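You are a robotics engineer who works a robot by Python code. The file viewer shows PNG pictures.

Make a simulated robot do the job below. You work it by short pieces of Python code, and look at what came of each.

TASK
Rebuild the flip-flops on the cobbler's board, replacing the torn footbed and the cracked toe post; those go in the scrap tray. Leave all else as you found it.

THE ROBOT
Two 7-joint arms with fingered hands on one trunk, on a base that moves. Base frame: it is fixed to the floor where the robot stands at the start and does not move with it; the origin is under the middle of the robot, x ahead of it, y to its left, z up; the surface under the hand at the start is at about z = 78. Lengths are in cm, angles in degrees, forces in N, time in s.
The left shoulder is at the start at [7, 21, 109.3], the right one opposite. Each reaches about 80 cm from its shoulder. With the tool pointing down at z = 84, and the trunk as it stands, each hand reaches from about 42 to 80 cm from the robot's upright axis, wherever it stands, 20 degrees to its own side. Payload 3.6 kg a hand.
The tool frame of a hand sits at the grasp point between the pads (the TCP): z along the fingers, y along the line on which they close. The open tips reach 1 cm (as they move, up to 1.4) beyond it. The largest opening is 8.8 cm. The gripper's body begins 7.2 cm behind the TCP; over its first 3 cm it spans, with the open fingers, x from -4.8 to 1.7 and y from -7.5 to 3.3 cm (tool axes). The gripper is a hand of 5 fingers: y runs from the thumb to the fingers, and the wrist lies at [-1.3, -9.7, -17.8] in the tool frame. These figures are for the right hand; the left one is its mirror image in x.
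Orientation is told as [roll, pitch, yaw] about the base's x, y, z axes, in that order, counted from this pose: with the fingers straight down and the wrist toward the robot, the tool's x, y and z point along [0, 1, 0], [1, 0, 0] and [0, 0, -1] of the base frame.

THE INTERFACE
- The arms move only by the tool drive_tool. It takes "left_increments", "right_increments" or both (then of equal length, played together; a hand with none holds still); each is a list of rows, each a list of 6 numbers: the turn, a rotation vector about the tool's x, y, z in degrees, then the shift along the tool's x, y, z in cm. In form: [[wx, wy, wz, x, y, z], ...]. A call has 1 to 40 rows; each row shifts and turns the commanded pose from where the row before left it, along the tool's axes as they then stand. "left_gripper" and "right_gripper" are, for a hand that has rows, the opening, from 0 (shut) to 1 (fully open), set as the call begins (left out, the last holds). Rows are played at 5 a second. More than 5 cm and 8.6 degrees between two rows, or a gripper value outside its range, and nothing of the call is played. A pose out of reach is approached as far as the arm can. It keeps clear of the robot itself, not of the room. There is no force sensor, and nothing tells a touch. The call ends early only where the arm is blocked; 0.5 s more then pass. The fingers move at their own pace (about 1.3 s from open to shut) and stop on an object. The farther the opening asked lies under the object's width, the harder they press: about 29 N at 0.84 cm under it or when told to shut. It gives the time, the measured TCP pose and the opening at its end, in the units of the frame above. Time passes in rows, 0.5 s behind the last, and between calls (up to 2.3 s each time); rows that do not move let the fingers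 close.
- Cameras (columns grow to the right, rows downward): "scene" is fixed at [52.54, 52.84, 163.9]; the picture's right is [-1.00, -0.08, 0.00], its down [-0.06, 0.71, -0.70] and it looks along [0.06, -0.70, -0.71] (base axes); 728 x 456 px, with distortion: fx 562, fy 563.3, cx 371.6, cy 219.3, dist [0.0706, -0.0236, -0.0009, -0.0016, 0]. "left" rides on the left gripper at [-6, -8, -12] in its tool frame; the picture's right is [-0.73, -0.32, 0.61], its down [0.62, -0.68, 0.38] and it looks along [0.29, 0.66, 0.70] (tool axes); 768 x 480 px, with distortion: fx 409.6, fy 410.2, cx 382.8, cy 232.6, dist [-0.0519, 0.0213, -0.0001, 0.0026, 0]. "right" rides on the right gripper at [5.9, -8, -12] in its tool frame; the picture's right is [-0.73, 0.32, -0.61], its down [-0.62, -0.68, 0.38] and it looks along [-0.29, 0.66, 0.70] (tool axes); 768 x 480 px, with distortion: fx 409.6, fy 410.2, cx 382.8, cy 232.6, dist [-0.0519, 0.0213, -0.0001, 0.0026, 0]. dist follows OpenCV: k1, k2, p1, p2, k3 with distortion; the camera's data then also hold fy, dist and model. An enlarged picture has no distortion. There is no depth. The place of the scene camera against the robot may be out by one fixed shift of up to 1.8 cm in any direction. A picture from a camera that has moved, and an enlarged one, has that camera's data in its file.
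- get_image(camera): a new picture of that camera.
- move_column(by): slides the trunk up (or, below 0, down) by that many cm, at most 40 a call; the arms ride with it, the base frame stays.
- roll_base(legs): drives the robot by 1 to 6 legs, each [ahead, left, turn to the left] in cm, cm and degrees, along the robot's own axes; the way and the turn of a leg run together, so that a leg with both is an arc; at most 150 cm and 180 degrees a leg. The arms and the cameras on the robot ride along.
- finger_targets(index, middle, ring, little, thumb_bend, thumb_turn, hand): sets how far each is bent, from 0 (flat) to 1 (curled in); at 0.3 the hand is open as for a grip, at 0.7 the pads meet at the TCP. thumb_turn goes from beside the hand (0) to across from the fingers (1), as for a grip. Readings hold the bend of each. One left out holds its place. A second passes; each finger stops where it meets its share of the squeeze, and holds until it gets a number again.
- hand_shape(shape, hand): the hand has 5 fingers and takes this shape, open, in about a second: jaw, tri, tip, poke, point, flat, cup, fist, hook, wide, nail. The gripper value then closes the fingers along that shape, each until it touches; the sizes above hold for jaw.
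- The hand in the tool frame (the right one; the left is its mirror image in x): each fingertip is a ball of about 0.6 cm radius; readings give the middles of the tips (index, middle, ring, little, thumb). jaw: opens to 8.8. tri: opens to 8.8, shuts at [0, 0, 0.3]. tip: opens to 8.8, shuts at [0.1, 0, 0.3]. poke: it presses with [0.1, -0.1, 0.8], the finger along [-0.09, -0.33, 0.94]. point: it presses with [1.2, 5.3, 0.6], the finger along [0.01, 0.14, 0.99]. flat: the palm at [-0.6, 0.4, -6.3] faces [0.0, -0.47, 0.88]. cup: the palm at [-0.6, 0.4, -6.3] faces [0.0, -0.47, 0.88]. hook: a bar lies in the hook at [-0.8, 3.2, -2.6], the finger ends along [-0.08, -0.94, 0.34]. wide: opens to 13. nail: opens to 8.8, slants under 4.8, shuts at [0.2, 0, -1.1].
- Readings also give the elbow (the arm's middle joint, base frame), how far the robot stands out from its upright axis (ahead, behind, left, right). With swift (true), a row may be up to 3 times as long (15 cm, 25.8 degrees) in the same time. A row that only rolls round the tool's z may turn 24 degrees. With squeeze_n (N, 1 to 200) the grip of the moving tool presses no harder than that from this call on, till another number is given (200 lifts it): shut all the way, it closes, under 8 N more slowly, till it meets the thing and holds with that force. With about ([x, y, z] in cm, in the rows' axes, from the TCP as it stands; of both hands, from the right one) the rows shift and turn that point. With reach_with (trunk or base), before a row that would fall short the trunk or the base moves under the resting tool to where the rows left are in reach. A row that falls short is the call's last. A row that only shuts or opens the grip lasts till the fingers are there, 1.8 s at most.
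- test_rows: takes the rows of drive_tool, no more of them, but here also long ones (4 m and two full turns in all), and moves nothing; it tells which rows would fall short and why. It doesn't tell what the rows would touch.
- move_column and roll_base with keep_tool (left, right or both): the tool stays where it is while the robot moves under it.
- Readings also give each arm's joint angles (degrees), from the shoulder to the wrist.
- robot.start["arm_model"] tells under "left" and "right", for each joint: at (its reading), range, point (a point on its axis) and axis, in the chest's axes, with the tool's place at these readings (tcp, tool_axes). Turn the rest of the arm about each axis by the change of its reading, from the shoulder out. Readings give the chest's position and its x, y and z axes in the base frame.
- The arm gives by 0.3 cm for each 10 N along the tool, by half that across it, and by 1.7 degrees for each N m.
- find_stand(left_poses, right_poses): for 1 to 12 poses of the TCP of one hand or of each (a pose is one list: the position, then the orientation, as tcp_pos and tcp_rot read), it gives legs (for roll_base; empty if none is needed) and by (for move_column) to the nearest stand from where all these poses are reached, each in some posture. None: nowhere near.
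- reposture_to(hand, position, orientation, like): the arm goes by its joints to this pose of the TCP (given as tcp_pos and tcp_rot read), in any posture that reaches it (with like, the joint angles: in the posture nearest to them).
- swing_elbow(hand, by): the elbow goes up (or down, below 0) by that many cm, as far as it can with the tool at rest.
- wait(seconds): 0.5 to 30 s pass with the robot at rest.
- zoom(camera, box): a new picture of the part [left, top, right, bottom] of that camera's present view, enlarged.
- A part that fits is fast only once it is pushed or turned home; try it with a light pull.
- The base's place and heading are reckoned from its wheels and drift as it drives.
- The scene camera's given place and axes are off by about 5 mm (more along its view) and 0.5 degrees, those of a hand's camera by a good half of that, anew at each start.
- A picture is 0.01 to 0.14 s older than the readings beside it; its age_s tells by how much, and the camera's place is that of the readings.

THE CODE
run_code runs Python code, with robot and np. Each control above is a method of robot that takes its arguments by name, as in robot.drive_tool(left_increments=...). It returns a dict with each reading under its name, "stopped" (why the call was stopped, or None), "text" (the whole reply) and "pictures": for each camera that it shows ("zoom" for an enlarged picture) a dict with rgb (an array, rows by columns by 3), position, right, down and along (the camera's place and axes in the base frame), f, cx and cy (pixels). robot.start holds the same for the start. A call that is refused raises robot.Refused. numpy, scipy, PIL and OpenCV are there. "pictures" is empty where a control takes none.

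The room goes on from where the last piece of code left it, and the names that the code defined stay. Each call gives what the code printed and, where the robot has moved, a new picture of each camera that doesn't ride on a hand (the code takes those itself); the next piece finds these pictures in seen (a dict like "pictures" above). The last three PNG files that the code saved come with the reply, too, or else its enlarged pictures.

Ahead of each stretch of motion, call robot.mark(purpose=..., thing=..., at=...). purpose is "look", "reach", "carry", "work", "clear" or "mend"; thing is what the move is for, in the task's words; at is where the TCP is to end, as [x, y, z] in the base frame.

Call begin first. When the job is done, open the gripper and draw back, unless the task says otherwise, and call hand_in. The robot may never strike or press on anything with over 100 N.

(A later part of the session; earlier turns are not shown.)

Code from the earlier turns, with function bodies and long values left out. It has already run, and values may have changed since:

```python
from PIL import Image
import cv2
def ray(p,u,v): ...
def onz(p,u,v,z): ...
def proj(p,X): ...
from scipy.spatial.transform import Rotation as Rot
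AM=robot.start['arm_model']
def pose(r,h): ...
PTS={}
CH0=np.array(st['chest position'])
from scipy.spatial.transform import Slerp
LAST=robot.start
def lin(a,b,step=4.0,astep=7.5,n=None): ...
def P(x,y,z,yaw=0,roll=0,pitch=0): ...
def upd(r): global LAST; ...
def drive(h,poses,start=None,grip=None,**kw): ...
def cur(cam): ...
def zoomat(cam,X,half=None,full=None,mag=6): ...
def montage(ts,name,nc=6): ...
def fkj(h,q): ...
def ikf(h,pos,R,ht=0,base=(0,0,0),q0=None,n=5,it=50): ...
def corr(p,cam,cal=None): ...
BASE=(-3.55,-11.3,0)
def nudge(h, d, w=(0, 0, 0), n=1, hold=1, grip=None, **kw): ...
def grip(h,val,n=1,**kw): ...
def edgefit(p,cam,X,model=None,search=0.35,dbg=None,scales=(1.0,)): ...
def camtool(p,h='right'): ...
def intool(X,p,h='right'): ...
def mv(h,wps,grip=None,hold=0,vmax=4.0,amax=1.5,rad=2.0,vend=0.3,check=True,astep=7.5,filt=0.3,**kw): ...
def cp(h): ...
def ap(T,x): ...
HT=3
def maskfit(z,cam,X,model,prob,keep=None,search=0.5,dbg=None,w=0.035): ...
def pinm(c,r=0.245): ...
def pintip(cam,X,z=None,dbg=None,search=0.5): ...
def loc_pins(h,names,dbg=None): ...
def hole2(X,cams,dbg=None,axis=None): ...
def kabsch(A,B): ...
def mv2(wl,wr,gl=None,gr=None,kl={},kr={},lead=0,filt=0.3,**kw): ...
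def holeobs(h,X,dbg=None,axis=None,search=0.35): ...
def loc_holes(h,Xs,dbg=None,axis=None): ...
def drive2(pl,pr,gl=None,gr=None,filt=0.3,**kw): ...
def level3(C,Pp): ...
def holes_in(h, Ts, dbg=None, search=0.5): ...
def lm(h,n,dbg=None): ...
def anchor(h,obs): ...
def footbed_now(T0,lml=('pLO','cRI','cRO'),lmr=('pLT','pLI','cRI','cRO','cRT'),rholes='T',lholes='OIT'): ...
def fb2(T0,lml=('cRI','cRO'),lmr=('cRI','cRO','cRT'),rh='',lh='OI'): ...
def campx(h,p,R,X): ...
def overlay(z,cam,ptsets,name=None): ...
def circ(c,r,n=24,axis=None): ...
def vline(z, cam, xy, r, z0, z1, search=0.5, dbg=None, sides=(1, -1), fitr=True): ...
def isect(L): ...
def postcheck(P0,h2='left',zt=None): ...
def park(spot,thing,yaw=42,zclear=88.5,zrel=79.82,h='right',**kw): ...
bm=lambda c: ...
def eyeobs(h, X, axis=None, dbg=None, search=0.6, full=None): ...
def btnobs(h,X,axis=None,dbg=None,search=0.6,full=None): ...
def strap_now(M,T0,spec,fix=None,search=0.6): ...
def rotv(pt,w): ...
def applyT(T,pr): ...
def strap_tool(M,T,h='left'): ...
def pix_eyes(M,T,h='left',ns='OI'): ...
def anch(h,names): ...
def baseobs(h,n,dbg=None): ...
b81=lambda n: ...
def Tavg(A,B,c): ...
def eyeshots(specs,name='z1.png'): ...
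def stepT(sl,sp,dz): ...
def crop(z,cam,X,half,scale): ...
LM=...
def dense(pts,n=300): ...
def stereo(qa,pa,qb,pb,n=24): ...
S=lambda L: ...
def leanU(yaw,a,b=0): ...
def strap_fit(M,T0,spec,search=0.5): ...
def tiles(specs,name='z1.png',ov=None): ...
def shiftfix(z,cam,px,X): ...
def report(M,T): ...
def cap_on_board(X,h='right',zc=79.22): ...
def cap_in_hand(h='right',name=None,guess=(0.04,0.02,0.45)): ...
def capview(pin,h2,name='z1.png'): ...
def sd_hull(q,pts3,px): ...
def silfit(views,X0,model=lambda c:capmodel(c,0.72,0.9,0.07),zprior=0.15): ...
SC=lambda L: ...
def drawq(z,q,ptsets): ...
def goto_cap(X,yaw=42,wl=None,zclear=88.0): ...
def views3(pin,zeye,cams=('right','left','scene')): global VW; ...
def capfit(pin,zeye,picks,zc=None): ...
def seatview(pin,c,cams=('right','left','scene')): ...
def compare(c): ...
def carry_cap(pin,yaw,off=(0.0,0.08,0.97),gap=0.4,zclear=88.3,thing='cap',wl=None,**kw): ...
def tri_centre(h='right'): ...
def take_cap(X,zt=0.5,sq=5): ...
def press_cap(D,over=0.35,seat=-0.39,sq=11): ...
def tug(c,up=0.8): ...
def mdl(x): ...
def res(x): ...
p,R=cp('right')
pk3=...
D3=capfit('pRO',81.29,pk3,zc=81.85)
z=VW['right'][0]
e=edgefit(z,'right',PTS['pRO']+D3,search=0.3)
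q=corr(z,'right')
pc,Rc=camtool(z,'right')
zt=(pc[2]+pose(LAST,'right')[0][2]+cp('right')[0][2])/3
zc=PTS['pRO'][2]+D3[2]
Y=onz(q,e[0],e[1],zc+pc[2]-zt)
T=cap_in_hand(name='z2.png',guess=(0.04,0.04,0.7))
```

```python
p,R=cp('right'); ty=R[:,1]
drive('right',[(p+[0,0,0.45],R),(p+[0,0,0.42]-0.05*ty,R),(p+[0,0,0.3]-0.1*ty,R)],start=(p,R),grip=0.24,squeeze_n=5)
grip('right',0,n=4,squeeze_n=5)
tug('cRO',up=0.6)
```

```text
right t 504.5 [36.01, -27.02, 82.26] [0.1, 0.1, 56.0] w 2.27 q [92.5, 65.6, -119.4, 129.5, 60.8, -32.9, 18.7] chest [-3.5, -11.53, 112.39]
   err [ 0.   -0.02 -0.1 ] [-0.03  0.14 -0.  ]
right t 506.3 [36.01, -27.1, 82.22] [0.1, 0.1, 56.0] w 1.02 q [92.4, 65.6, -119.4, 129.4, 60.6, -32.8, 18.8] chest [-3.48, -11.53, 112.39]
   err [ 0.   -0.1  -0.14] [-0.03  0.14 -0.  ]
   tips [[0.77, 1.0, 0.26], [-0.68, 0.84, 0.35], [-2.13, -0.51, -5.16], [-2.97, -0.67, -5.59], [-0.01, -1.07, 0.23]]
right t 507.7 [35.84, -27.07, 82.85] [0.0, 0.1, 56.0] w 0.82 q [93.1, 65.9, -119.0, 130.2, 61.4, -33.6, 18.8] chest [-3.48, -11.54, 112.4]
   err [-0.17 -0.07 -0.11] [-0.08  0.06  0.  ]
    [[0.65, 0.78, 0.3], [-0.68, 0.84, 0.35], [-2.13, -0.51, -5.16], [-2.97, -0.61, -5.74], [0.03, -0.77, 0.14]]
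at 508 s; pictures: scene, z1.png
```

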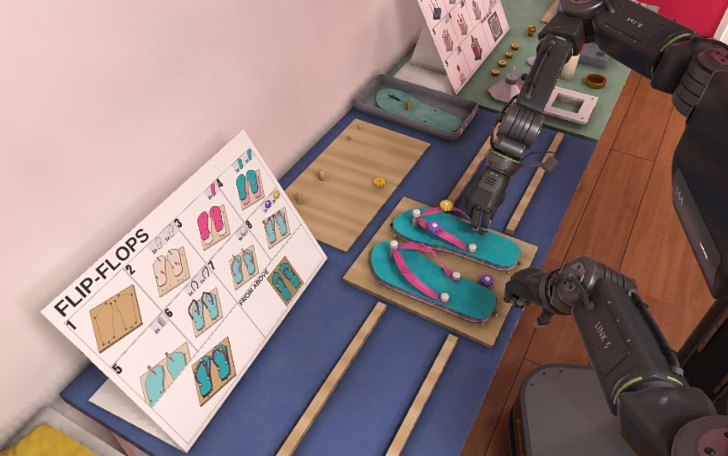

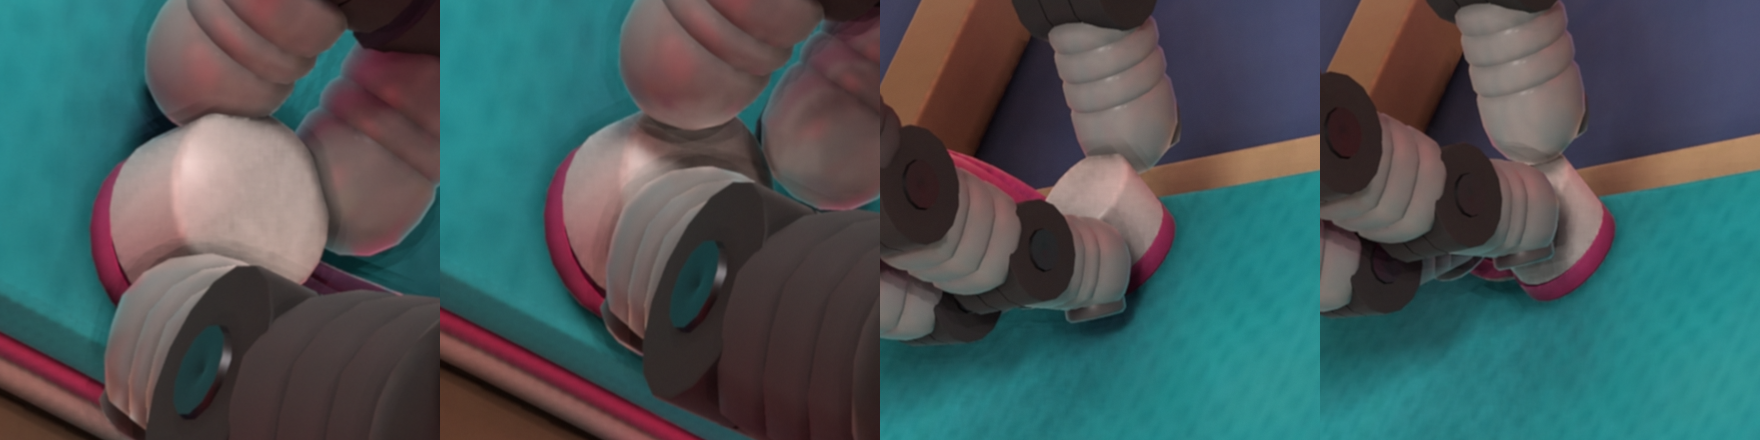

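```python
import time
def track(h,poses,q0,it=12):
    rg=np.array(AM[h]['range']); q=np.array(q0,float); worst=99; out=[]
    for pos,R in poses:
        pc=np.array(pos)-[BASE[0],BASE[1],0]-CH0-[0,0,HT]
        for k in range(it):
            p,Rr,J,_=fkj(h,q);e=np.r_[pc-p,20*Rot.from_matrix(R@Rr.T).as_rotvec()]
            Ji=J.T@np.linalg.inv(J@J.T+1e-4*np.eye(6)*(1+np.linalg.norm(e)));g=np.exp(-(q-rg[:,0])/8)-np.exp(-(rg[:,1]-q)/8);g=np.clip(g*20,-2,2)*(k<it-3)
            dq=Ji@e+(np.eye(7)-Ji@J)@g;dq*=min(1,15/(np.abs(dq).max()+1e-9));q=np.clip(q+dq,rg[:,0],rg[:,1])
        er=np.linalg.norm(e); m=np.min(np.r_[q-rg[:,0],rg[:,1]-q]); worst=min(worst,m if er<0.2 else -er)
    return worst,q
def frame(zaxis,roll):
    # tool z along zaxis; roll 0: tool y toward +x; roll about zaxis
    z=np.array(zaxis,float); z/=np.linalg.norm(z); y=np.array([1.,0,0]); y-=z*(y@z); y/=np.linalg.norm(y); y=Rot.from_rotvec(z*np.radians(roll)).apply(y)
    return np.c_[np.cross(y,z),y,z]
def axis(az,el): az,el=np.radians([az,el]); return np.array([np.cos(el)*np.cos(az),np.cos(el)*np.sin(az),np.sin(el)])
t0=time.time()
sR=P(57.6,-42.1,86,42); qR=ikf('right',*sR,HT,BASE,q0=[77.6,36.7,-97.2,42.9,123.9,-45.0,-51.8],n=1)[1]
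sL=P(47.9,-19.1,90,-25); qL=ikf('left',*sL,HT,BASE,q0=LAST['left_joint angles'],n=1)[1]; print(qR,qL)
H=np.array([50,-16,93.]); RES={}
rolls=list(range(-90,91,30))
for az in (-110,-90,-70):
  for el in (-20,0,20):
    a=axis(az,el); row={}
    for h,s,q,zx in (('left',sL,qL,a),('right',sR,qR,-a)):
        row[h]=[track(h,lin(s,(H,frame(zx,r)),n=5),q,it=8)[0] for r in rolls]
    RES[az,el]=row; print(az,el,'L',np.round(row['left']),'R',np.round(row['right']))
print(time.time()-t0)
```

```text
[  86.92   54.39 -101.89   73.04  113.24  -43.04  -34.51] [ 103.86   10.54 -114.28   98.58   61.54  -52.68   78.51]
-110 -20 L [12. 29. 33. 36. 13. 21. -3.] R [1. 1. 1. 2. 4. 5. 2.]
-110 0 L [ 16.  33.  34.  26.  24.   4. -12.] R [ 3.  3.  9. 23. 10. -1. 22.]
-110 20 L [ 13.  19.  19.  19.  10.  -9. -17.] R [10. 14. 31.  4. 16. -0.  5.]
-90 -20 L [23. 29. 33. 36. 35. 34. 24.] R [-11.   0.   0.   1.   2.   3.   2.]
-90 0 L [28. 33. 36. 36. 36. 32.  5.] R [-1.  1.  2.  5. 21. 26. 18.]
-90 20 L [ 21.  33.  38.  37.  35.  12. -10.] R [ 4.  4. 12. 30. -7. 25. 26.]
-70 -20 L [-3. -1.  9. 22. 30. 33. 33.] R [-20. -10.   0.   0.   0.   2.  -1.]
-70 0 L [-1. -0.  6. 12. 23. 17. 20.] R [-16.  -0.   1.   2.  13.  17.   7.]
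-70 20 L [ 32.   6.  17.  23.   6. -15. -12.] R [-6.  3.  8. 21. 35. 28. 11.]
1.2730624675750732
at 508 s; pictures: none, as the robot has not moved
```

```python
dbg=[]; obs=[]
for h in ('left','scene'):
    z,u_,v_=btnobs(h,PTS['fP'],dbg=dbg,search=0.5); q=corr(z,h); print(h,onz(q,u_,v_,80.48-0.07)); obs.append(z)
montage([crop(obs[0],'left',PTS['fP'],240,1),crop(obs[1],'scene',PTS['fP'],120,2)]+[cv2.resize(d,(480,480)) for d in dbg],'z1.png',4)
zs=zoomat('scene',(np.array(LM['Y'])+LM['P'])/2); im=drawq(zs,corr(zs,'scene'),[circ(np.array(LM['Y']),0.25,8),circ(np.array(LM['P']),0.25,8)]); Image.fromarray(cv2.resize(im,None,fx=2,fy=2,interpolation=cv2.INTER_CUBIC)).save('z2.png')
for yaw in (60,70,80):
  for xy in ((50,-36),(52,-36),(54,-34)):
    p,R=P(*xy,88,yaw); print(yaw,xy,[np.round(campx('right',p,R,LM[k])) for k in 'PY'],ikf('right',p,R,HT,BASE,q0=LAST['right_joint angles'],n=1)[0].round())
```

```text
left [ 35.51 -15.8   80.41]
scene [ 35.61 -15.75  80.41]
60 (50, -36) [array([288.,  32.,  27.]), array([331.,  -6.,  32.])] 36.0
60 (52, -36) [array([254.,  14.,  26.]), array([304., -22.,  32.])] 35.0
60 (54, -34) [array([213.,  21.,  24.]), array([274., -20.,  30.])] 35.0
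70 (50, -36) [array([333.,  54.,  28.]), array([378.,  28.,  33.])] 31.0
70 (52, -36) [array([304.,  35.,  27.]), array([355.,  11.,  33.])] 30.0
70 (54, -34) [array([265.,  35.,  25.]), array([327.,   9.,  31.])] 30.0
80 (50, -36) [array([371.,  79.,  29.]), array([418.,  62.,  34.])] 25.0
80 (52, -36) [array([347.,  58.,  28.]), array([399.,  45.,  34.])] 23.0
80 (54, -34) [array([311.,  54.,  26.]), array([372.,  40.,  32.])] 23.0
at 508 s; pictures: z1.png, z2.png
```

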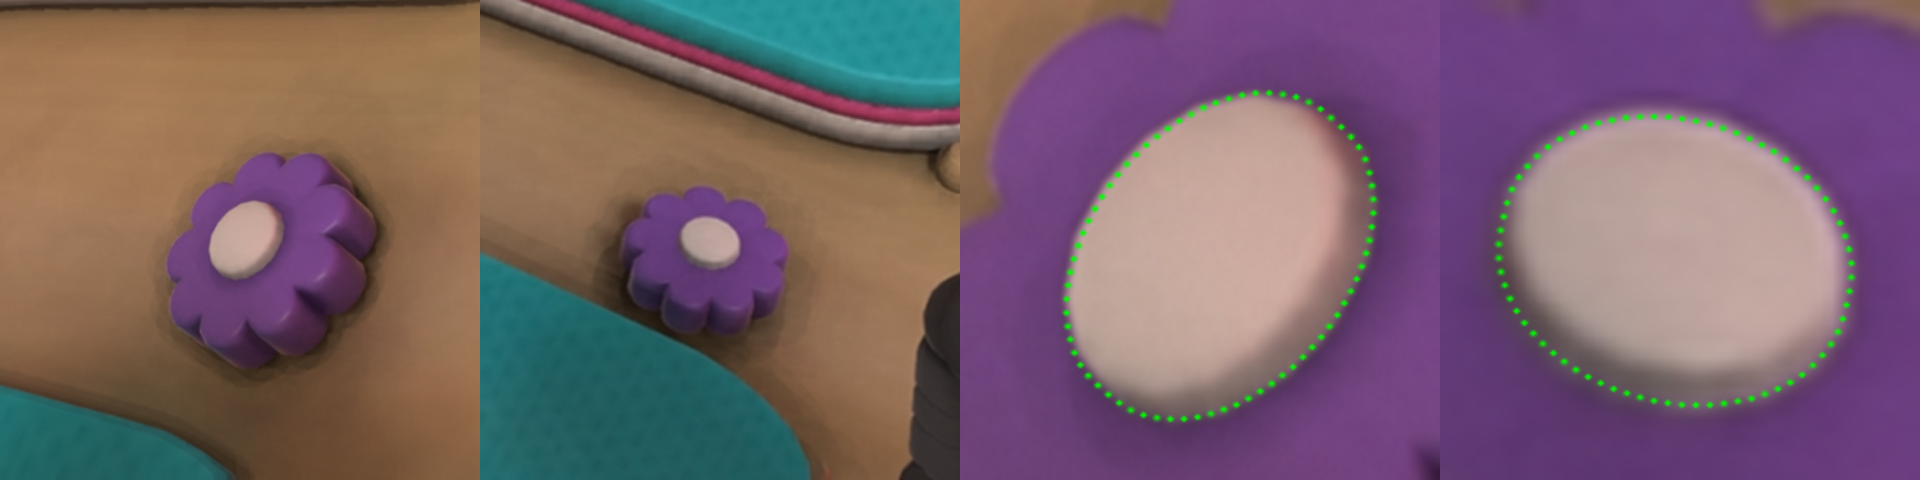

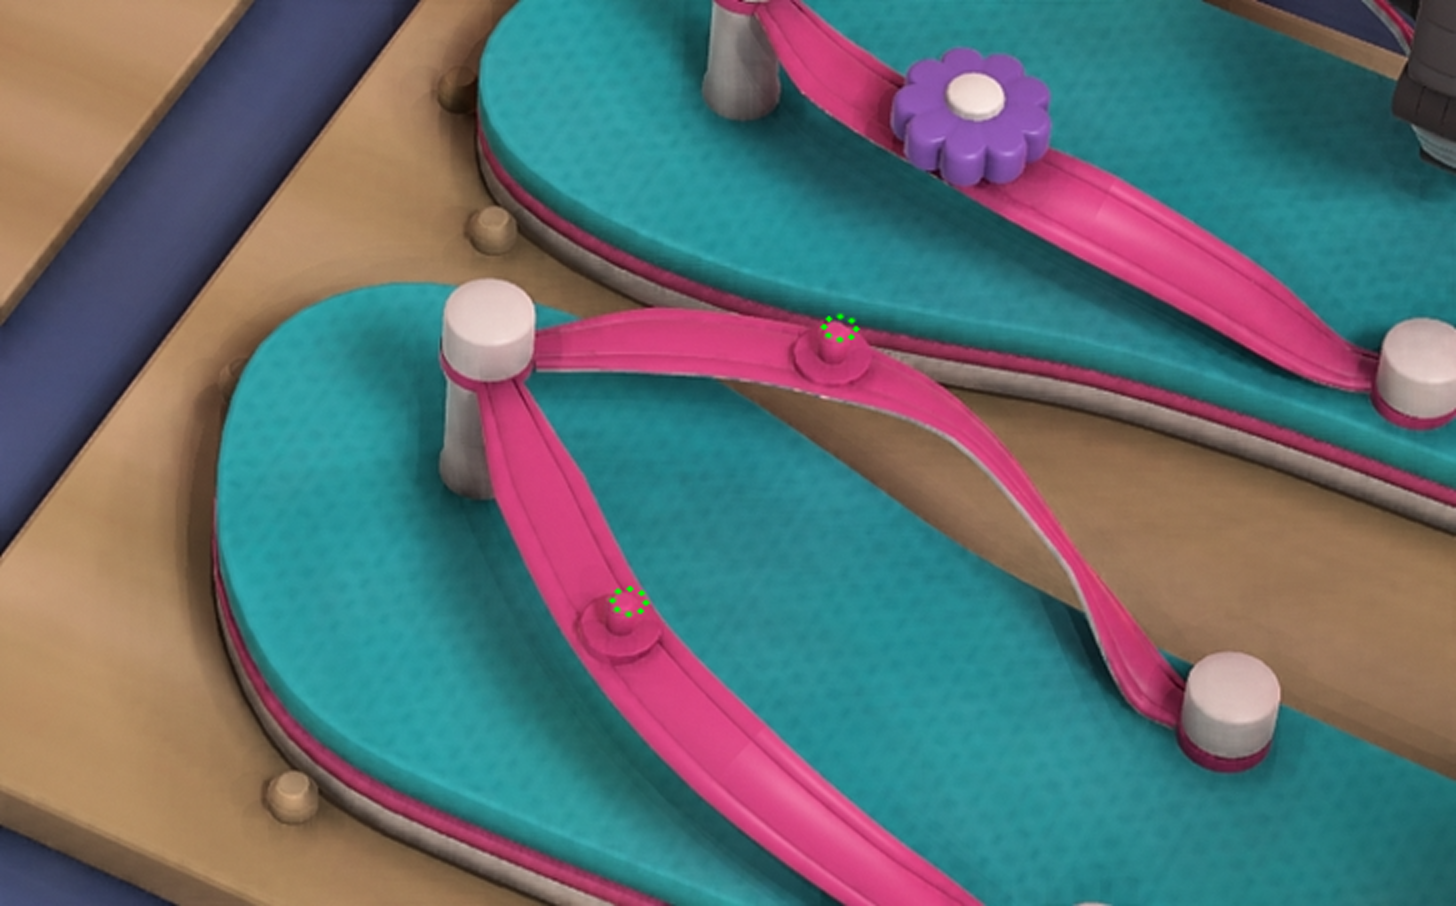

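```python
PTS['fP']=np.array([35.54,-15.75,80.48])
RL=leanU(-25,0,-3); gL=(PTS['fP']-RL@np.array([0.12,0,-0.3]),RL); print(gL[0])
robot.mark(purpose='reach',thing='purple flower',at=list(gL[0]))
upd(robot.hand_shape(shape='tri',hand='left'))
pr,Rr=cp('right'); gR=P(50.5,-35.5,88,72)
pl,Rl=cp('left'); sl=Slerp([0,1],Rot.from_matrix([Rl,RL]))
wl=[(np.r_[gL[0][:2]+[-0.6,1.8],86.5],sl(0.95).as_matrix()),(gL[0]+[0,0,3.8],RL),(gL[0]+[0,0,0.55],RL)]
wr=[(pr+[0,0,4.6],Rr),(np.r_[pr[:2]+[4,-2.5],88.2],P(0,0,0,62)[1]),gR]
mv2(wl,wr,gl=0.47,gr=0.3,kl=dict(amax=1.0,rad=1.8,vend=0.15),kr=dict(amax=1.2,rad=1.8))
print(LAST['left_fingertips'])
Image.fromarray(cur('left')['rgb']).save('z1.png'); Image.fromarray(cur('right')['rgb']).save('z2.png')
```

```text
[ 35.5  -15.87  80.18]
left t 512.1 [35.45, -15.92, 80.85] [-0.1, -3.0, -25.2] w 4.19 q [87.9, 16.2, -117.8, 123.7, 28.7, -71.0, 102.1] chest [-3.37, -11.57, 112.49]
   err [-0.05 -0.05  0.12] [-0.06 -0.04  0.11] [-0.11  0.05 -0.21]
right t 512.1 [50.33, -35.54, 88.19] [0.1, 0.3, 72.2] w 2.68 q [94.4, 56.9, -107.8, 87.7, 124.0, -51.2, -56.4] chest [-3.37, -11.57, 112.49]
   err [-0.17 -0.04  0.19] [-0.1   0.05  0.07] [-0.25  0.19  0.2 ]
[[-0.67, 2.71, 0.42], [0.84, 2.59, 0.28], [2.06, -0.49, -4.72], [3.06, -0.63, -5.22], [0.02, -2.85, 0.26]]
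at 512 s; pictures: scene, z1.png, z2.png
```

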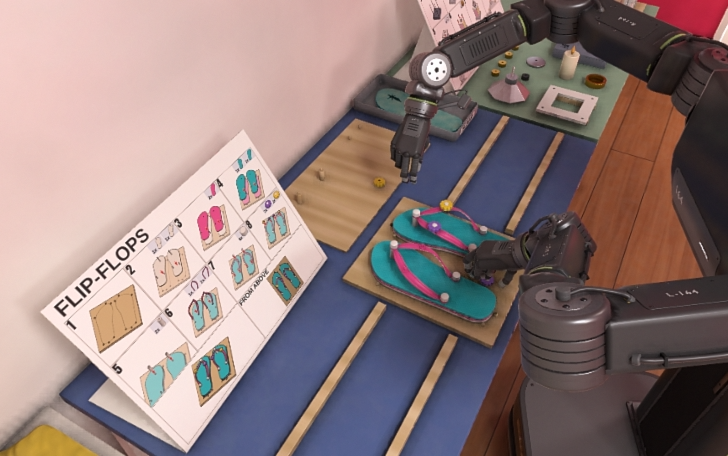

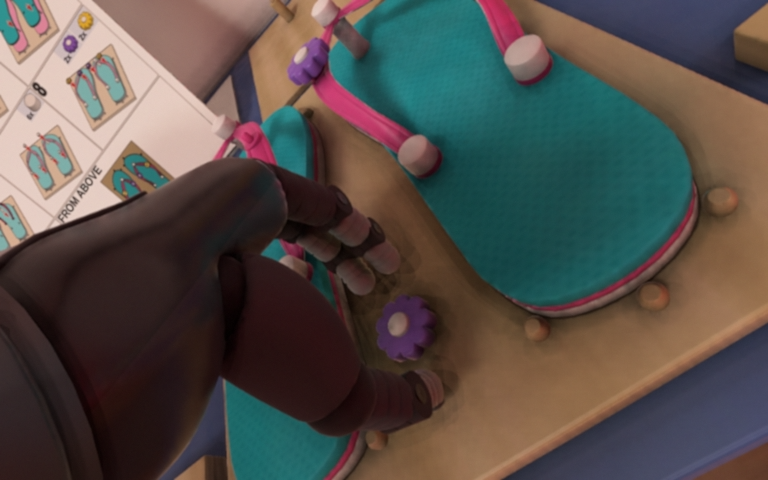

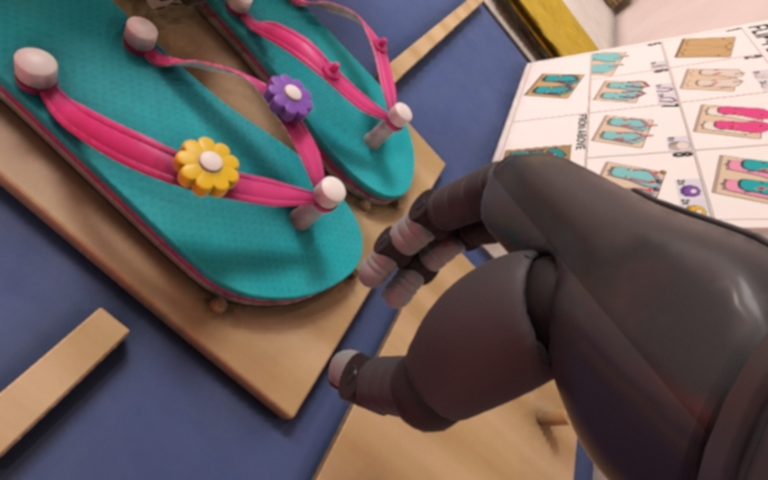

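```python
dbg=[]
z,u_,v_=btnobs('left',PTS['fP'],dbg=dbg,search=0.5); q=corr(z,'left'); pc,Rc=camtool(z,'left')
zt=(pc[2]+pose(LAST,'left')[0][2]+cp('left')[0][2])/3; Y=onz(q,u_,v_,80.41+pc[2]-zt)+[0,0,0.07]; T=intool(Y,z,'left'); print('button top in tool',T,zt,tri_centre('left'))
ims=[cv2.resize(crop(zoomat('left',PTS['fP'],mag=4),'left',PTS['fP'],240,1),(480,480)),cv2.resize(dbg[0],(480,480))]
for k in ('Rp','Ry'):
    os_=[]
    for h in ('right','scene','left'):
        if h=='left' and k=='Ry': continue
        z,u_,v_=btnobs(h,PTS[k],search=0.5); os_.append((corr(z,h),u_,v_)); print(k,h,onz(corr(z,h),u_,v_,PTS[k][2]-0.07)-PTS[k]+[0,0,0.07])
        if h!='scene': ims.append(crop(z,h,PTS[k]-[0,0,0.6],240,1))
montage(ims,'z1.png',3)
```

```text
button top in tool [0.17 0.06 0.34] 80.81859914107531 [-0.13 -0.05]
Rp right [0.06 0.05 0.  ]
Rp scene [ 0.06 -0.16  0.  ]
Rp left [ 0.64 -0.31  0.  ]
Ry right [ 0.05 -0.04  0.  ]
Ry scene [ 0.06 -0.14  0.  ]
at 512 s; pictures: z1.png
```

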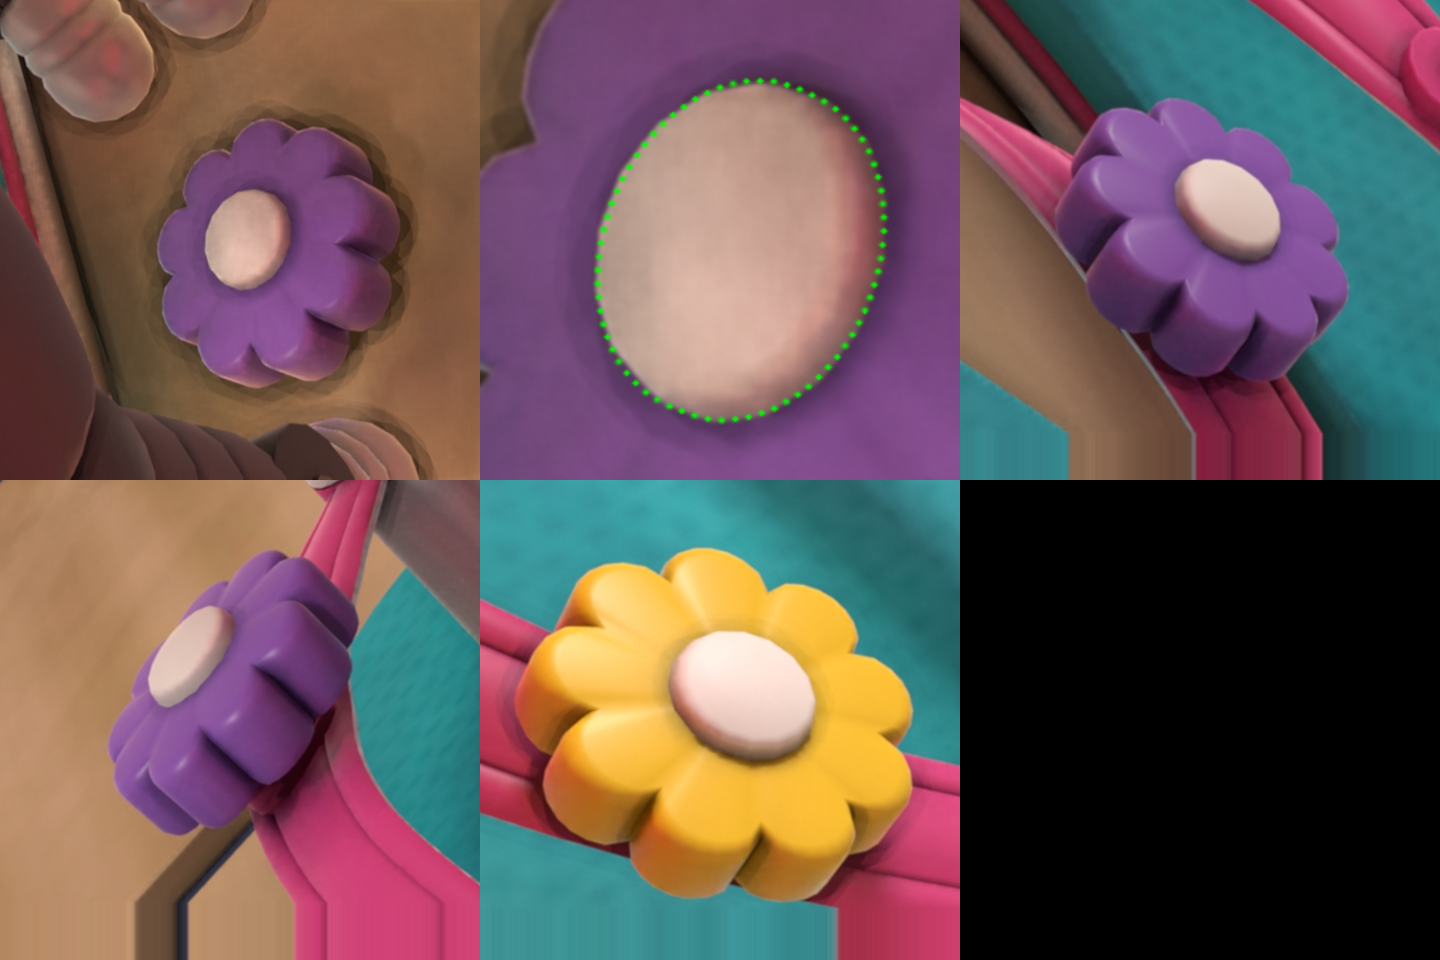

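```python
nudge('left',cp('left')[1]@np.array([-0.01,0.06,0.55]),n=1,hold=0)
grip('left',0,n=5,squeeze_n=6)
def btn_in_hand(h='left',guess=(0.18,0,-0.2),name='z1.png'):
    full=cur(h); p,R=camtool(full,h); X=p+R@np.array(guess); d=[]; z,u_,v_=btnobs(h,X,dbg=d,search=0.5,full=full); q=corr(z,h)
    o_,dd=ray(q,u_,v_); dt=R.T@dd; ot=R.T@(o_-p); T=ot+dt*((guess[2]+0.07-ot[2])/dt[2])-[0,0,0.07]
    zz=zoomat(h,X,mag=3.5,full=full); Image.fromarray(np.hstack([zz['rgb'],cv2.resize(d[0],(480,480))])).save(name); print('   button in hand',T,tri_centre(h)); return T
btn_in_hand()
```

```text
left t 512.9 [35.68, -15.9, 80.3] [0.0, -2.9, -25.2] w 4.25 q [87.3, 16.1, -118.0, 122.8, 28.3, -70.5, 101.8] chest [-3.41, -11.56, 112.5]
   err [0.12 0.03 0.08] [ 0.02  0.1  -0.2 ]
left t 515.3 [35.58, -16.0, 80.31] [0.0, -2.9, -25.2] w 1.46 q [87.2, 16.1, -118.0, 122.8, 28.2, -70.5, 101.9] chest [-3.42, -11.56, 112.49]
   err [ 0.02 -0.07  0.09] [ 0.02  0.1  -0.2 ]
   tips [[-0.84, 1.01, 0.44], [0.67, 1.19, 0.29], [2.09, -0.6, -5.25], [3.03, -0.6, -5.73], [0.06, -1.91, 0.33]]
   button in hand [ 0.22 -0.32 -0.2 ] [ 0.08 -0.3 ]
at 515 s; pictures: scene, z1.png
```

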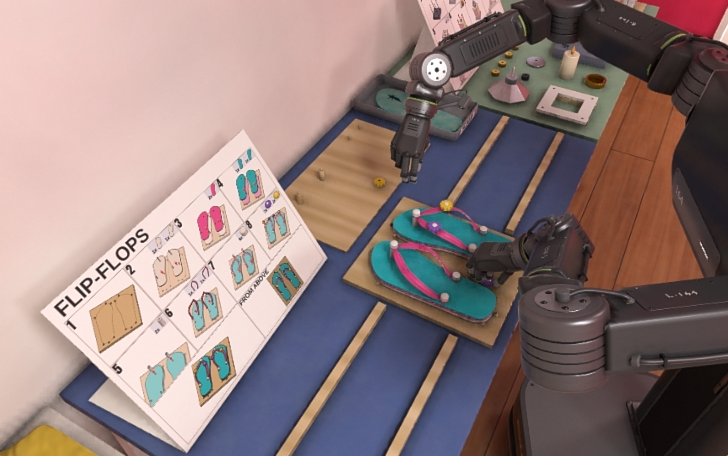

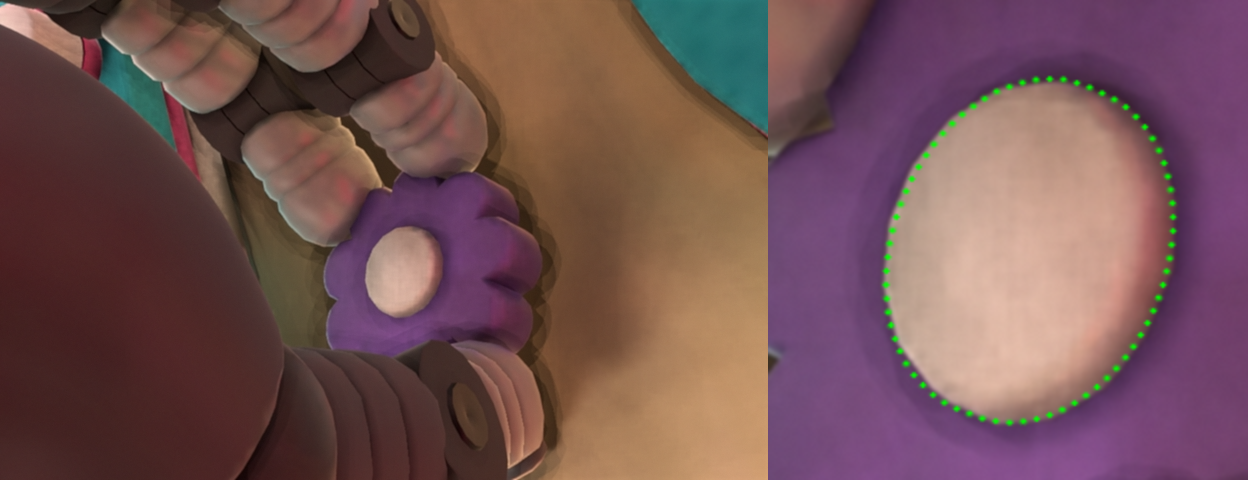

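```python
zs0={h:zoomat(h,np.array(LM['P']),mag=6) for h in ('right','scene')}
stP=np.array([47.99,-19.1,84.86]); offL=np.array([0.1,-0.32,-0.2])
p,R=cp('left'); g=(stP+[0,0,0.35+1.18]-RL@offL,RL); print(g[0])
robot.mark(purpose='carry',thing='purple flower',at=list(g[0]-[0,0,0.95]))
mv('left',[(p+[0,0,4.0],R),(np.r_[p[:2]+0.4*(g[0][:2]-p[:2]),88.0],RL),(g[0]+[0,0,1.9],RL),g],rad=1.8,amax=0.9,vend=0.15,filt=0)
print(LAST['left_fingertips']); T=btn_in_hand(name='z2.png')
def views_fl(st,cams=('left','right','scene'),name='z1.png'):
    global VW
    X=st+[0,0,0.4]; VW={}; ims=[]
    for h in cams:
        z=zoomat(h,X,mag=4 if h=='left' else 6); half={'left':220,'right':220,'scene':70}[h]; c=np.round(proj(corr(z,h),X)[0]); k=300/half
        t=cv2.resize(cv2.getRectSubPix(np.ascontiguousarray(z['rgb']),(2*half,2*half),(float(c[0]),float(c[1]))),(600,600),interpolation=cv2.INTER_CUBIC)
        for j in range(0,600,50):
            cv2.line(t,(j,0),(j,8),(255,255,255),1); cv2.line(t,(0,j),(8,j),(255,255,255),1)
        for a_ in proj(corr(z,h),circ(np.r_[st[:2],84.27],0.58,16)): b_=(a_-c)*k+299.5; cv2.circle(t,(int(b_[0]*16),int(b_[1]*16)),16,(0,255,0),-1,cv2.LINE_AA,4)
        VW[h]=(z,c,k); ims.append(t)
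    montage(ims,name,3)
views_fl(stP)
```

```text
[ 48.25 -19.33  86.21]
left t 517.8 [48.2, -19.29, 86.24] [0.1, -3.0, -25.3] w 1.45 q [94.5, 12.3, -111.1, 98.9, 48.6, -55.3, 81.0] chest [-3.35, -11.59, 112.29]
   err [-0.05  0.04  0.03] [ 0.07 -0.03 -0.3 ]
[[-0.67, 1.01, 0.43], [0.67, 1.19, 0.29], [2.15, -0.4, -5.52], [3.08, -0.54, -5.93], [0.02, -1.87, 0.27]]
   button in hand [ 0.21 -0.31 -0.2 ] [ 0.19 -0.31]
at 518 s; pictures: scene, z2.png, z1.png
```

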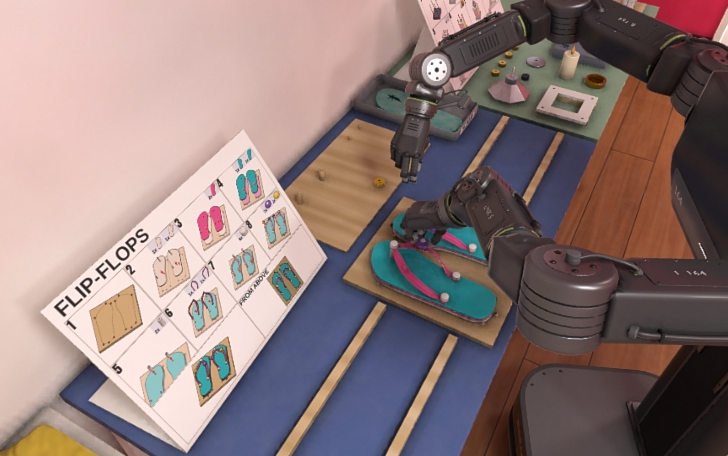

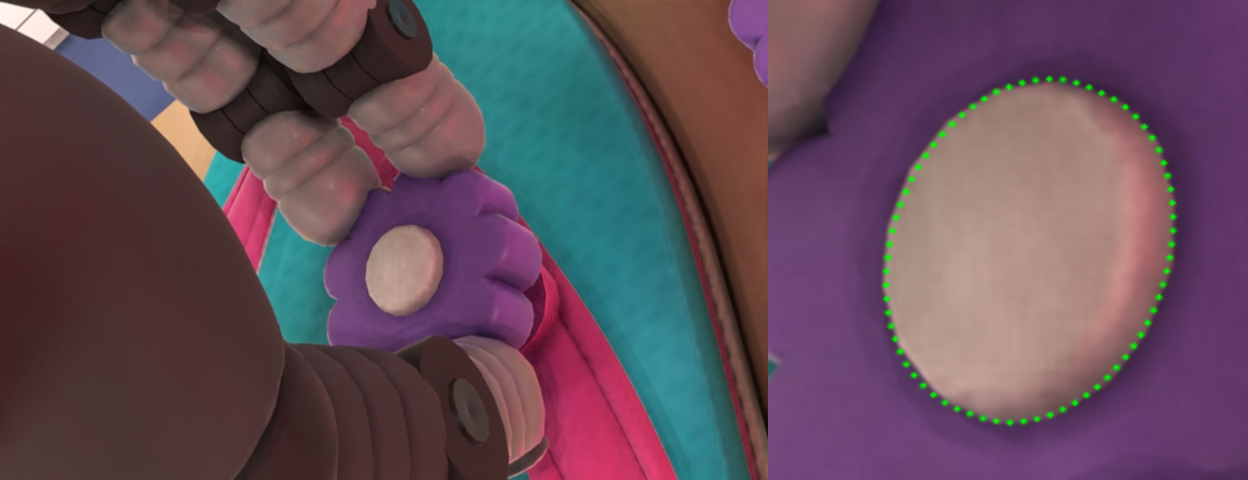

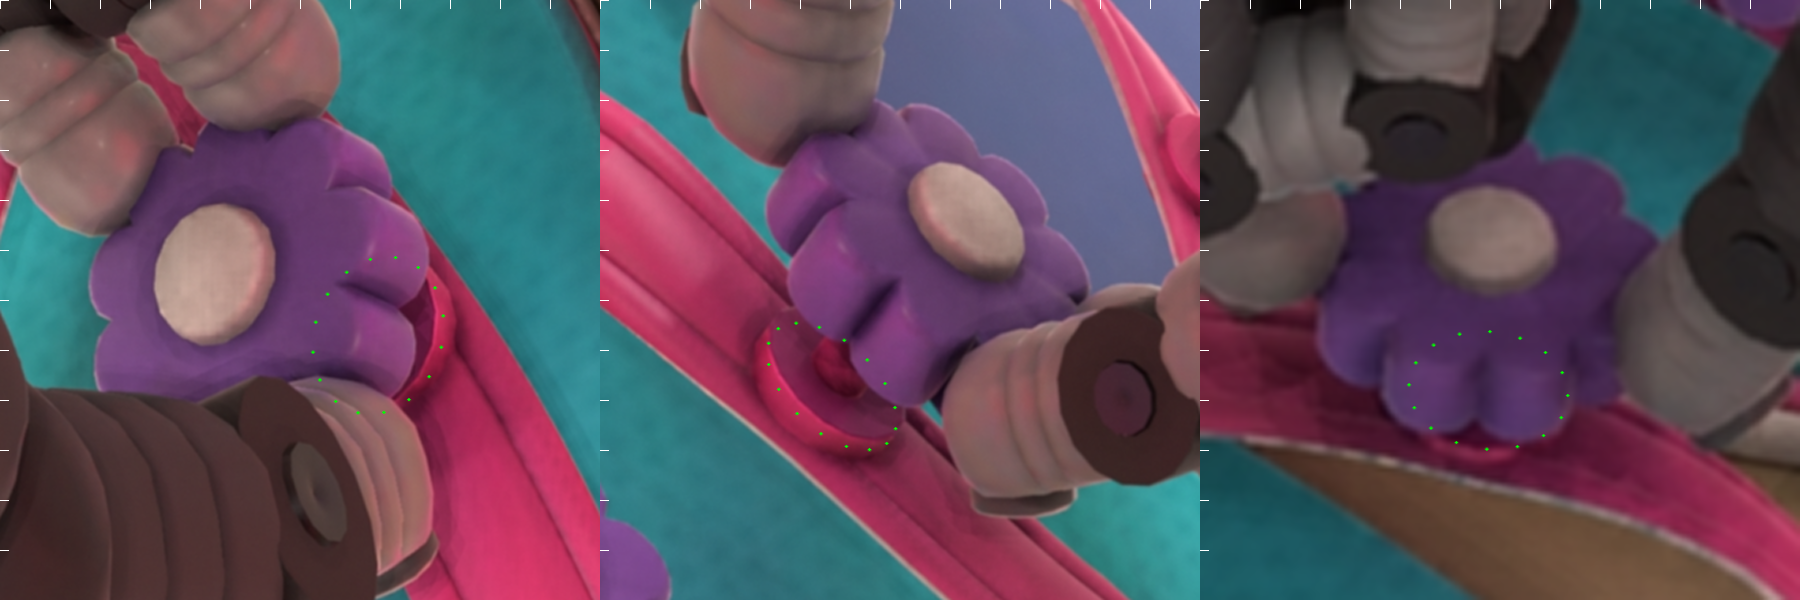

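```python
def tile(z,h,X,half,marks=()):
    c=np.round(proj(corr(z,h),X)[0]); k=300/half
    t=cv2.resize(cv2.getRectSubPix(np.ascontiguousarray(z['rgb']),(2*half,2*half),(float(c[0]),float(c[1]))),(600,600),interpolation=cv2.INTER_CUBIC)
    for j in range(0,600,50):
        cv2.line(t,(j,0),(j,8),(255,255,255),1); cv2.line(t,(0,j),(8,j),(255,255,255),1)
    for M in marks:
        for a_ in proj(corr(z,h),M): b_=(a_-c)*k+299.5; cv2.circle(t,(int(b_[0]*16),int(b_[1]*16)),20,(0,255,0),-1,cv2.LINE_AA,4)
    return t,c,k
st=stP; mk=[circ(np.r_[st[:2],84.27],0.55,16),circ(st,0.22,8)]
zr=zoomat('right',st)
montage([tile(zs0['right'],'right',st-[0,0,0.4],100,mk)[0],tile(zr,'right',st-[0,0,0.4],100,mk)[0],tile(zs0['scene'],'scene',st-[0,0,0.4],35,mk)[0]],'z1.png',3)
```

```text
at 518 s; pictures: z1.png
```

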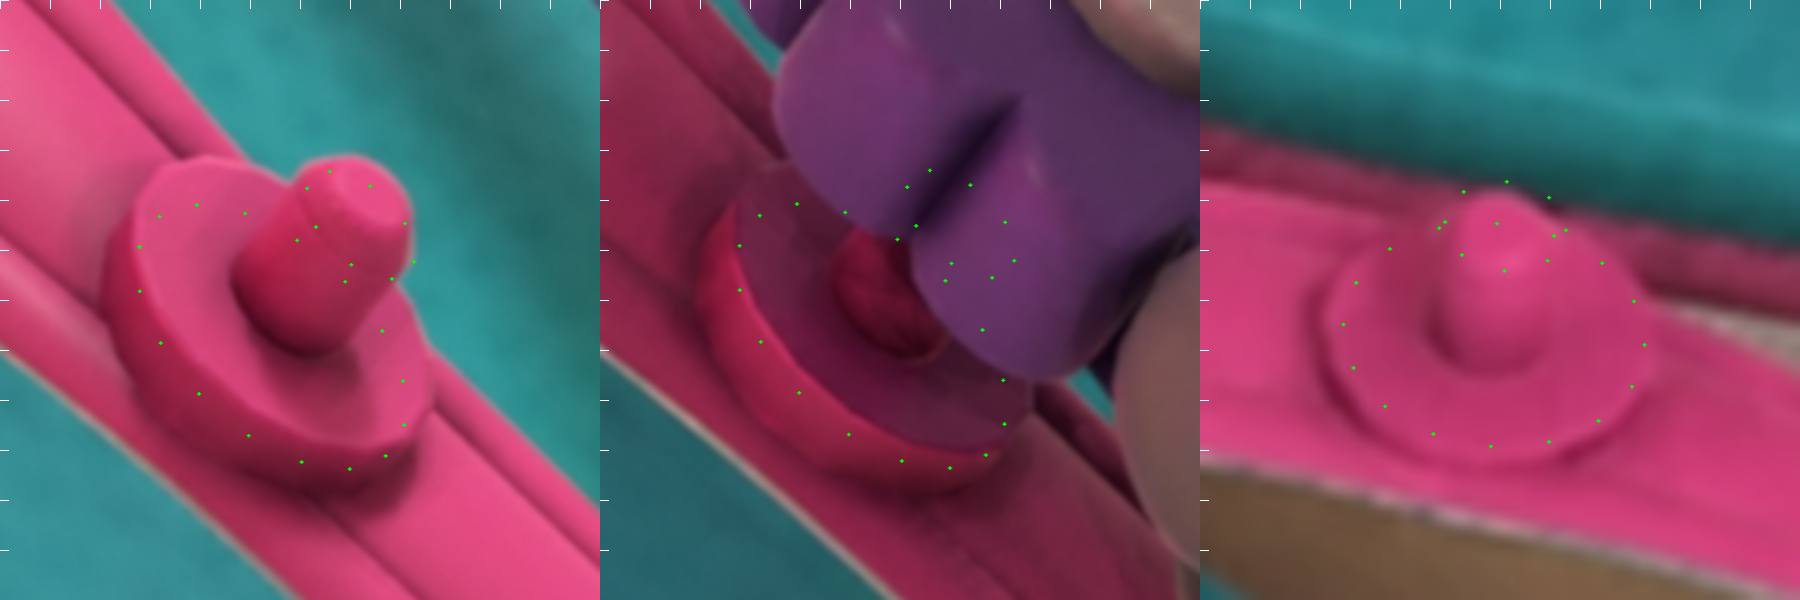

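```python
def anchor_tile(z,h,Xc,half,px,X):
    _,c,k=tile(z,h,Xc,half); return shiftfix(z,h,c+(np.array(px,float)-299.5)/k,X)
seat=np.r_[stP[:2],84.27]
fR=anchor_tile(zr,'right',stP-[0,0,0.4],100,(284,303),seat); fS=anchor_tile(zs0['scene'],'scene',stP-[0,0,0.4],35,(293,334),seat)
def btn3(fs,X0,dbg=None):
    A=np.zeros((3,3)); b=np.zeros(3); rays=[]
    for h,f in fs.items():
        z,u_,v_=btnobs(h,X0,dbg=dbg,search=0.4); o_,d_=ray(f(z),u_,v_); d_=d_/np.linalg.norm(d_); M=np.eye(3)-np.outer(d_,d_); A+=M; b+=M@o_; rays.append((h,o_,M))
    X=np.linalg.solve(A,b)
    for h,o_,M in rays: print('   res',h,M@(X-o_))
    return X+[0,0,0.07]
dbg=[]; B=btn3({'right':fR,'scene':fS},stP+[0,0,1.53],dbg); print('button - stud tip',B-stP)
z=VW['left'][0]; c,k=VW['left'][1:]; 
zl,u_,v_=btnobs('left',stP+[0,0,1.53],dbg=dbg); q=corr(zl,'left'); print('left raw',onz(q,u_,v_,B[2]-0.07)-stP)
montage(dbg,'z1.png',3)
```

```text
shift right [ 0.02 -0.07 -0.09]
   shift scene [-0.  0. -0.]
   res right [ 0. -0.  0.]
   res scene [-0.  0. -0.]
button - stud tip [0.1  0.08 1.26]
left raw [0.22 0.11 1.19]
at 518 s; pictures: z1.png
```

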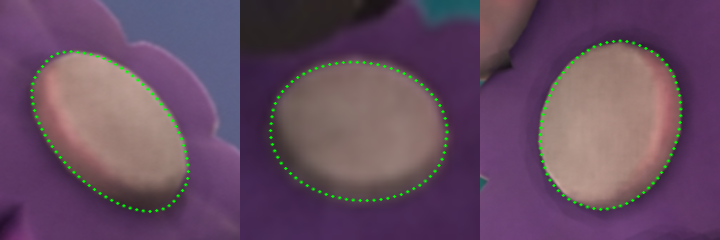

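```python
def seatshift(z0,h,X,half=60,off=(0,0,0)):
    # pixel drift of the static background between z0 and now
    z1=zoomat(h,X); return z1
robot.mark(purpose='work',thing='purple flower',at=list(cp('left')[0]-[0,0,0.7]))
nudge('left',[-0.12,-0.09,0.0],n=1,hold=0)
dbg=[]; B=btn3({'right':fR,'scene':fS},stP+[0,0,1.26],dbg); print('button - stud tip',B-stP)
zr2=zoomat('right',stP); montage([tile(zr,'right',stP-[0,0,0.4],100,mk)[0],tile(zr2,'right',stP-[0,0,0.4],100,mk)[0]],'z1.png',2)
```

```text
left t 518.3 [48.16, -19.34, 86.12] [0.1, -3.0, -25.3] w 1.46 q [94.5, 12.1, -111.0, 99.0, 48.5, -55.6, 81.2] chest [-3.35, -11.6, 112.28]
   err [ 0.03  0.08 -0.09] [ 0.07 -0.03 -0.3 ]
   res right [ 0.01 -0.    0.  ]
   res scene [-0.01  0.   -0.  ]
button - stud tip [-0.02 -0.03  1.26]
at 518 s; pictures: scene, z1.png
```

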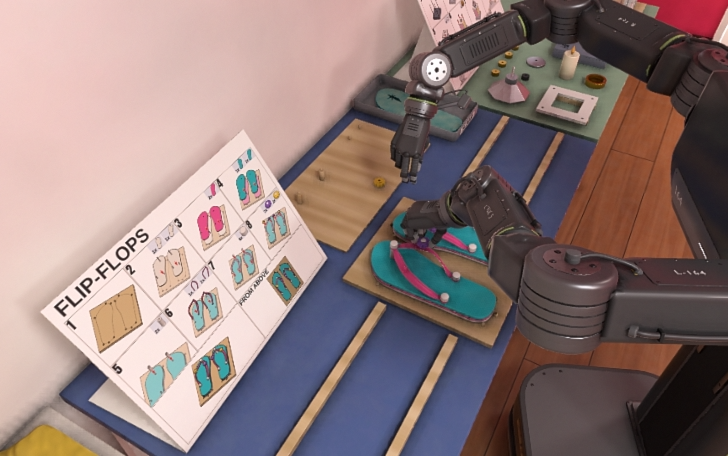

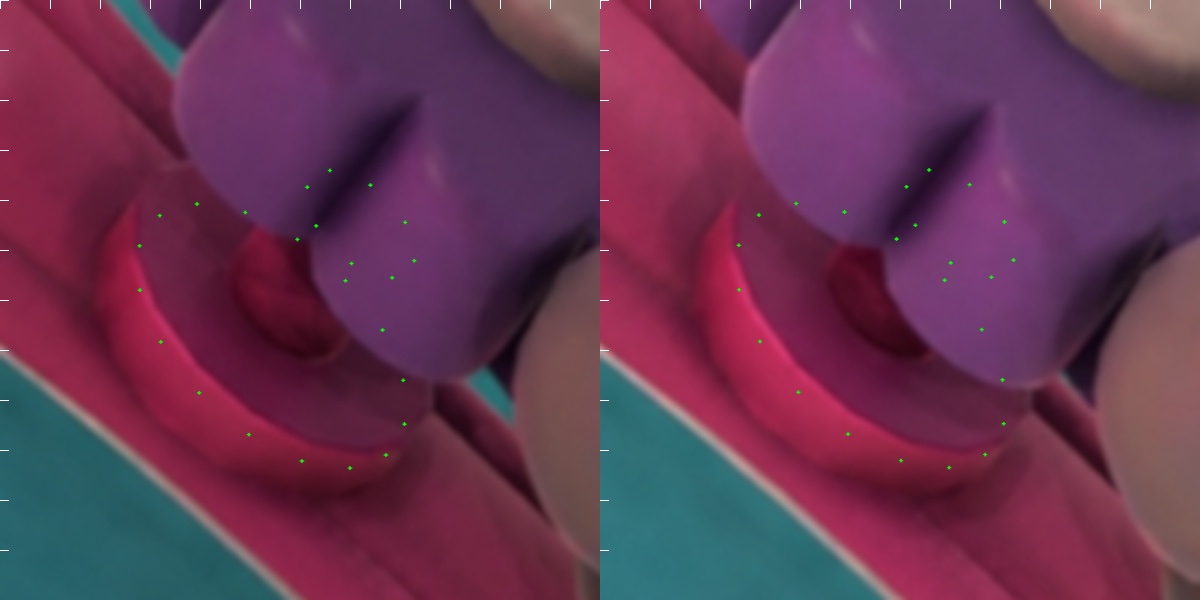

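```python
nudge('left',[0.01,0.02,-0.4],n=2,hold=0)
B=btn3({'right':fR,'scene':fS},stP+[0,0,0.88]); print('button - stud tip',B-stP)
if B[2]-stP[2]<1.02:
    nudge('left',[0,0,-(B[2]-85.45)-0.35],n=4,hold=0,squeeze_n=10); print(LAST['left_fingertips'])
    B=btn3({'right':fR,'scene':fS},stP+[0,0,0.62]); print('button - stud tip',B-stP,'(home 0.59)')
views_fl(stP)
```

```text
left t 519.1 [48.16, -19.39, 85.68] [0.1, -3.0, -25.3] w 1.46 q [94.0, 12.0, -111.2, 98.7, 47.9, -55.4, 81.4] chest [-3.35, -11.59, 112.28]
   err [ 0.02  0.01 -0.13] [ 0.07 -0.03 -0.3 ]
   res right [ 0.01 -0.    0.  ]
   res scene [-0.01  0.   -0.  ]
button - stud tip [-0.03 -0.05  0.84]
left t 520.4 [48.14, -19.26, 85.31] [0.1, -3.0, -25.3] w 1.45 q [93.4, 12.0, -111.3, 98.5, 47.3, -55.3, 81.5] chest [-3.39, -11.59, 112.29]
   err [0.   0.14 0.11] [ 0.07 -0.03 -0.3 ]
[[-0.89, 0.94, 0.4], [0.67, 1.19, 0.29], [2.15, -0.28, -5.53], [3.08, -0.4, -5.98], [0.09, -1.89, 0.35]]
   res right [ 0.01 -0.    0.  ]
   res scene [-0.01  0.   -0.  ]
button - stud tip [ 0.   -0.03  0.57] (home 0.59)
at 520 s; pictures: scene, z1.png
```

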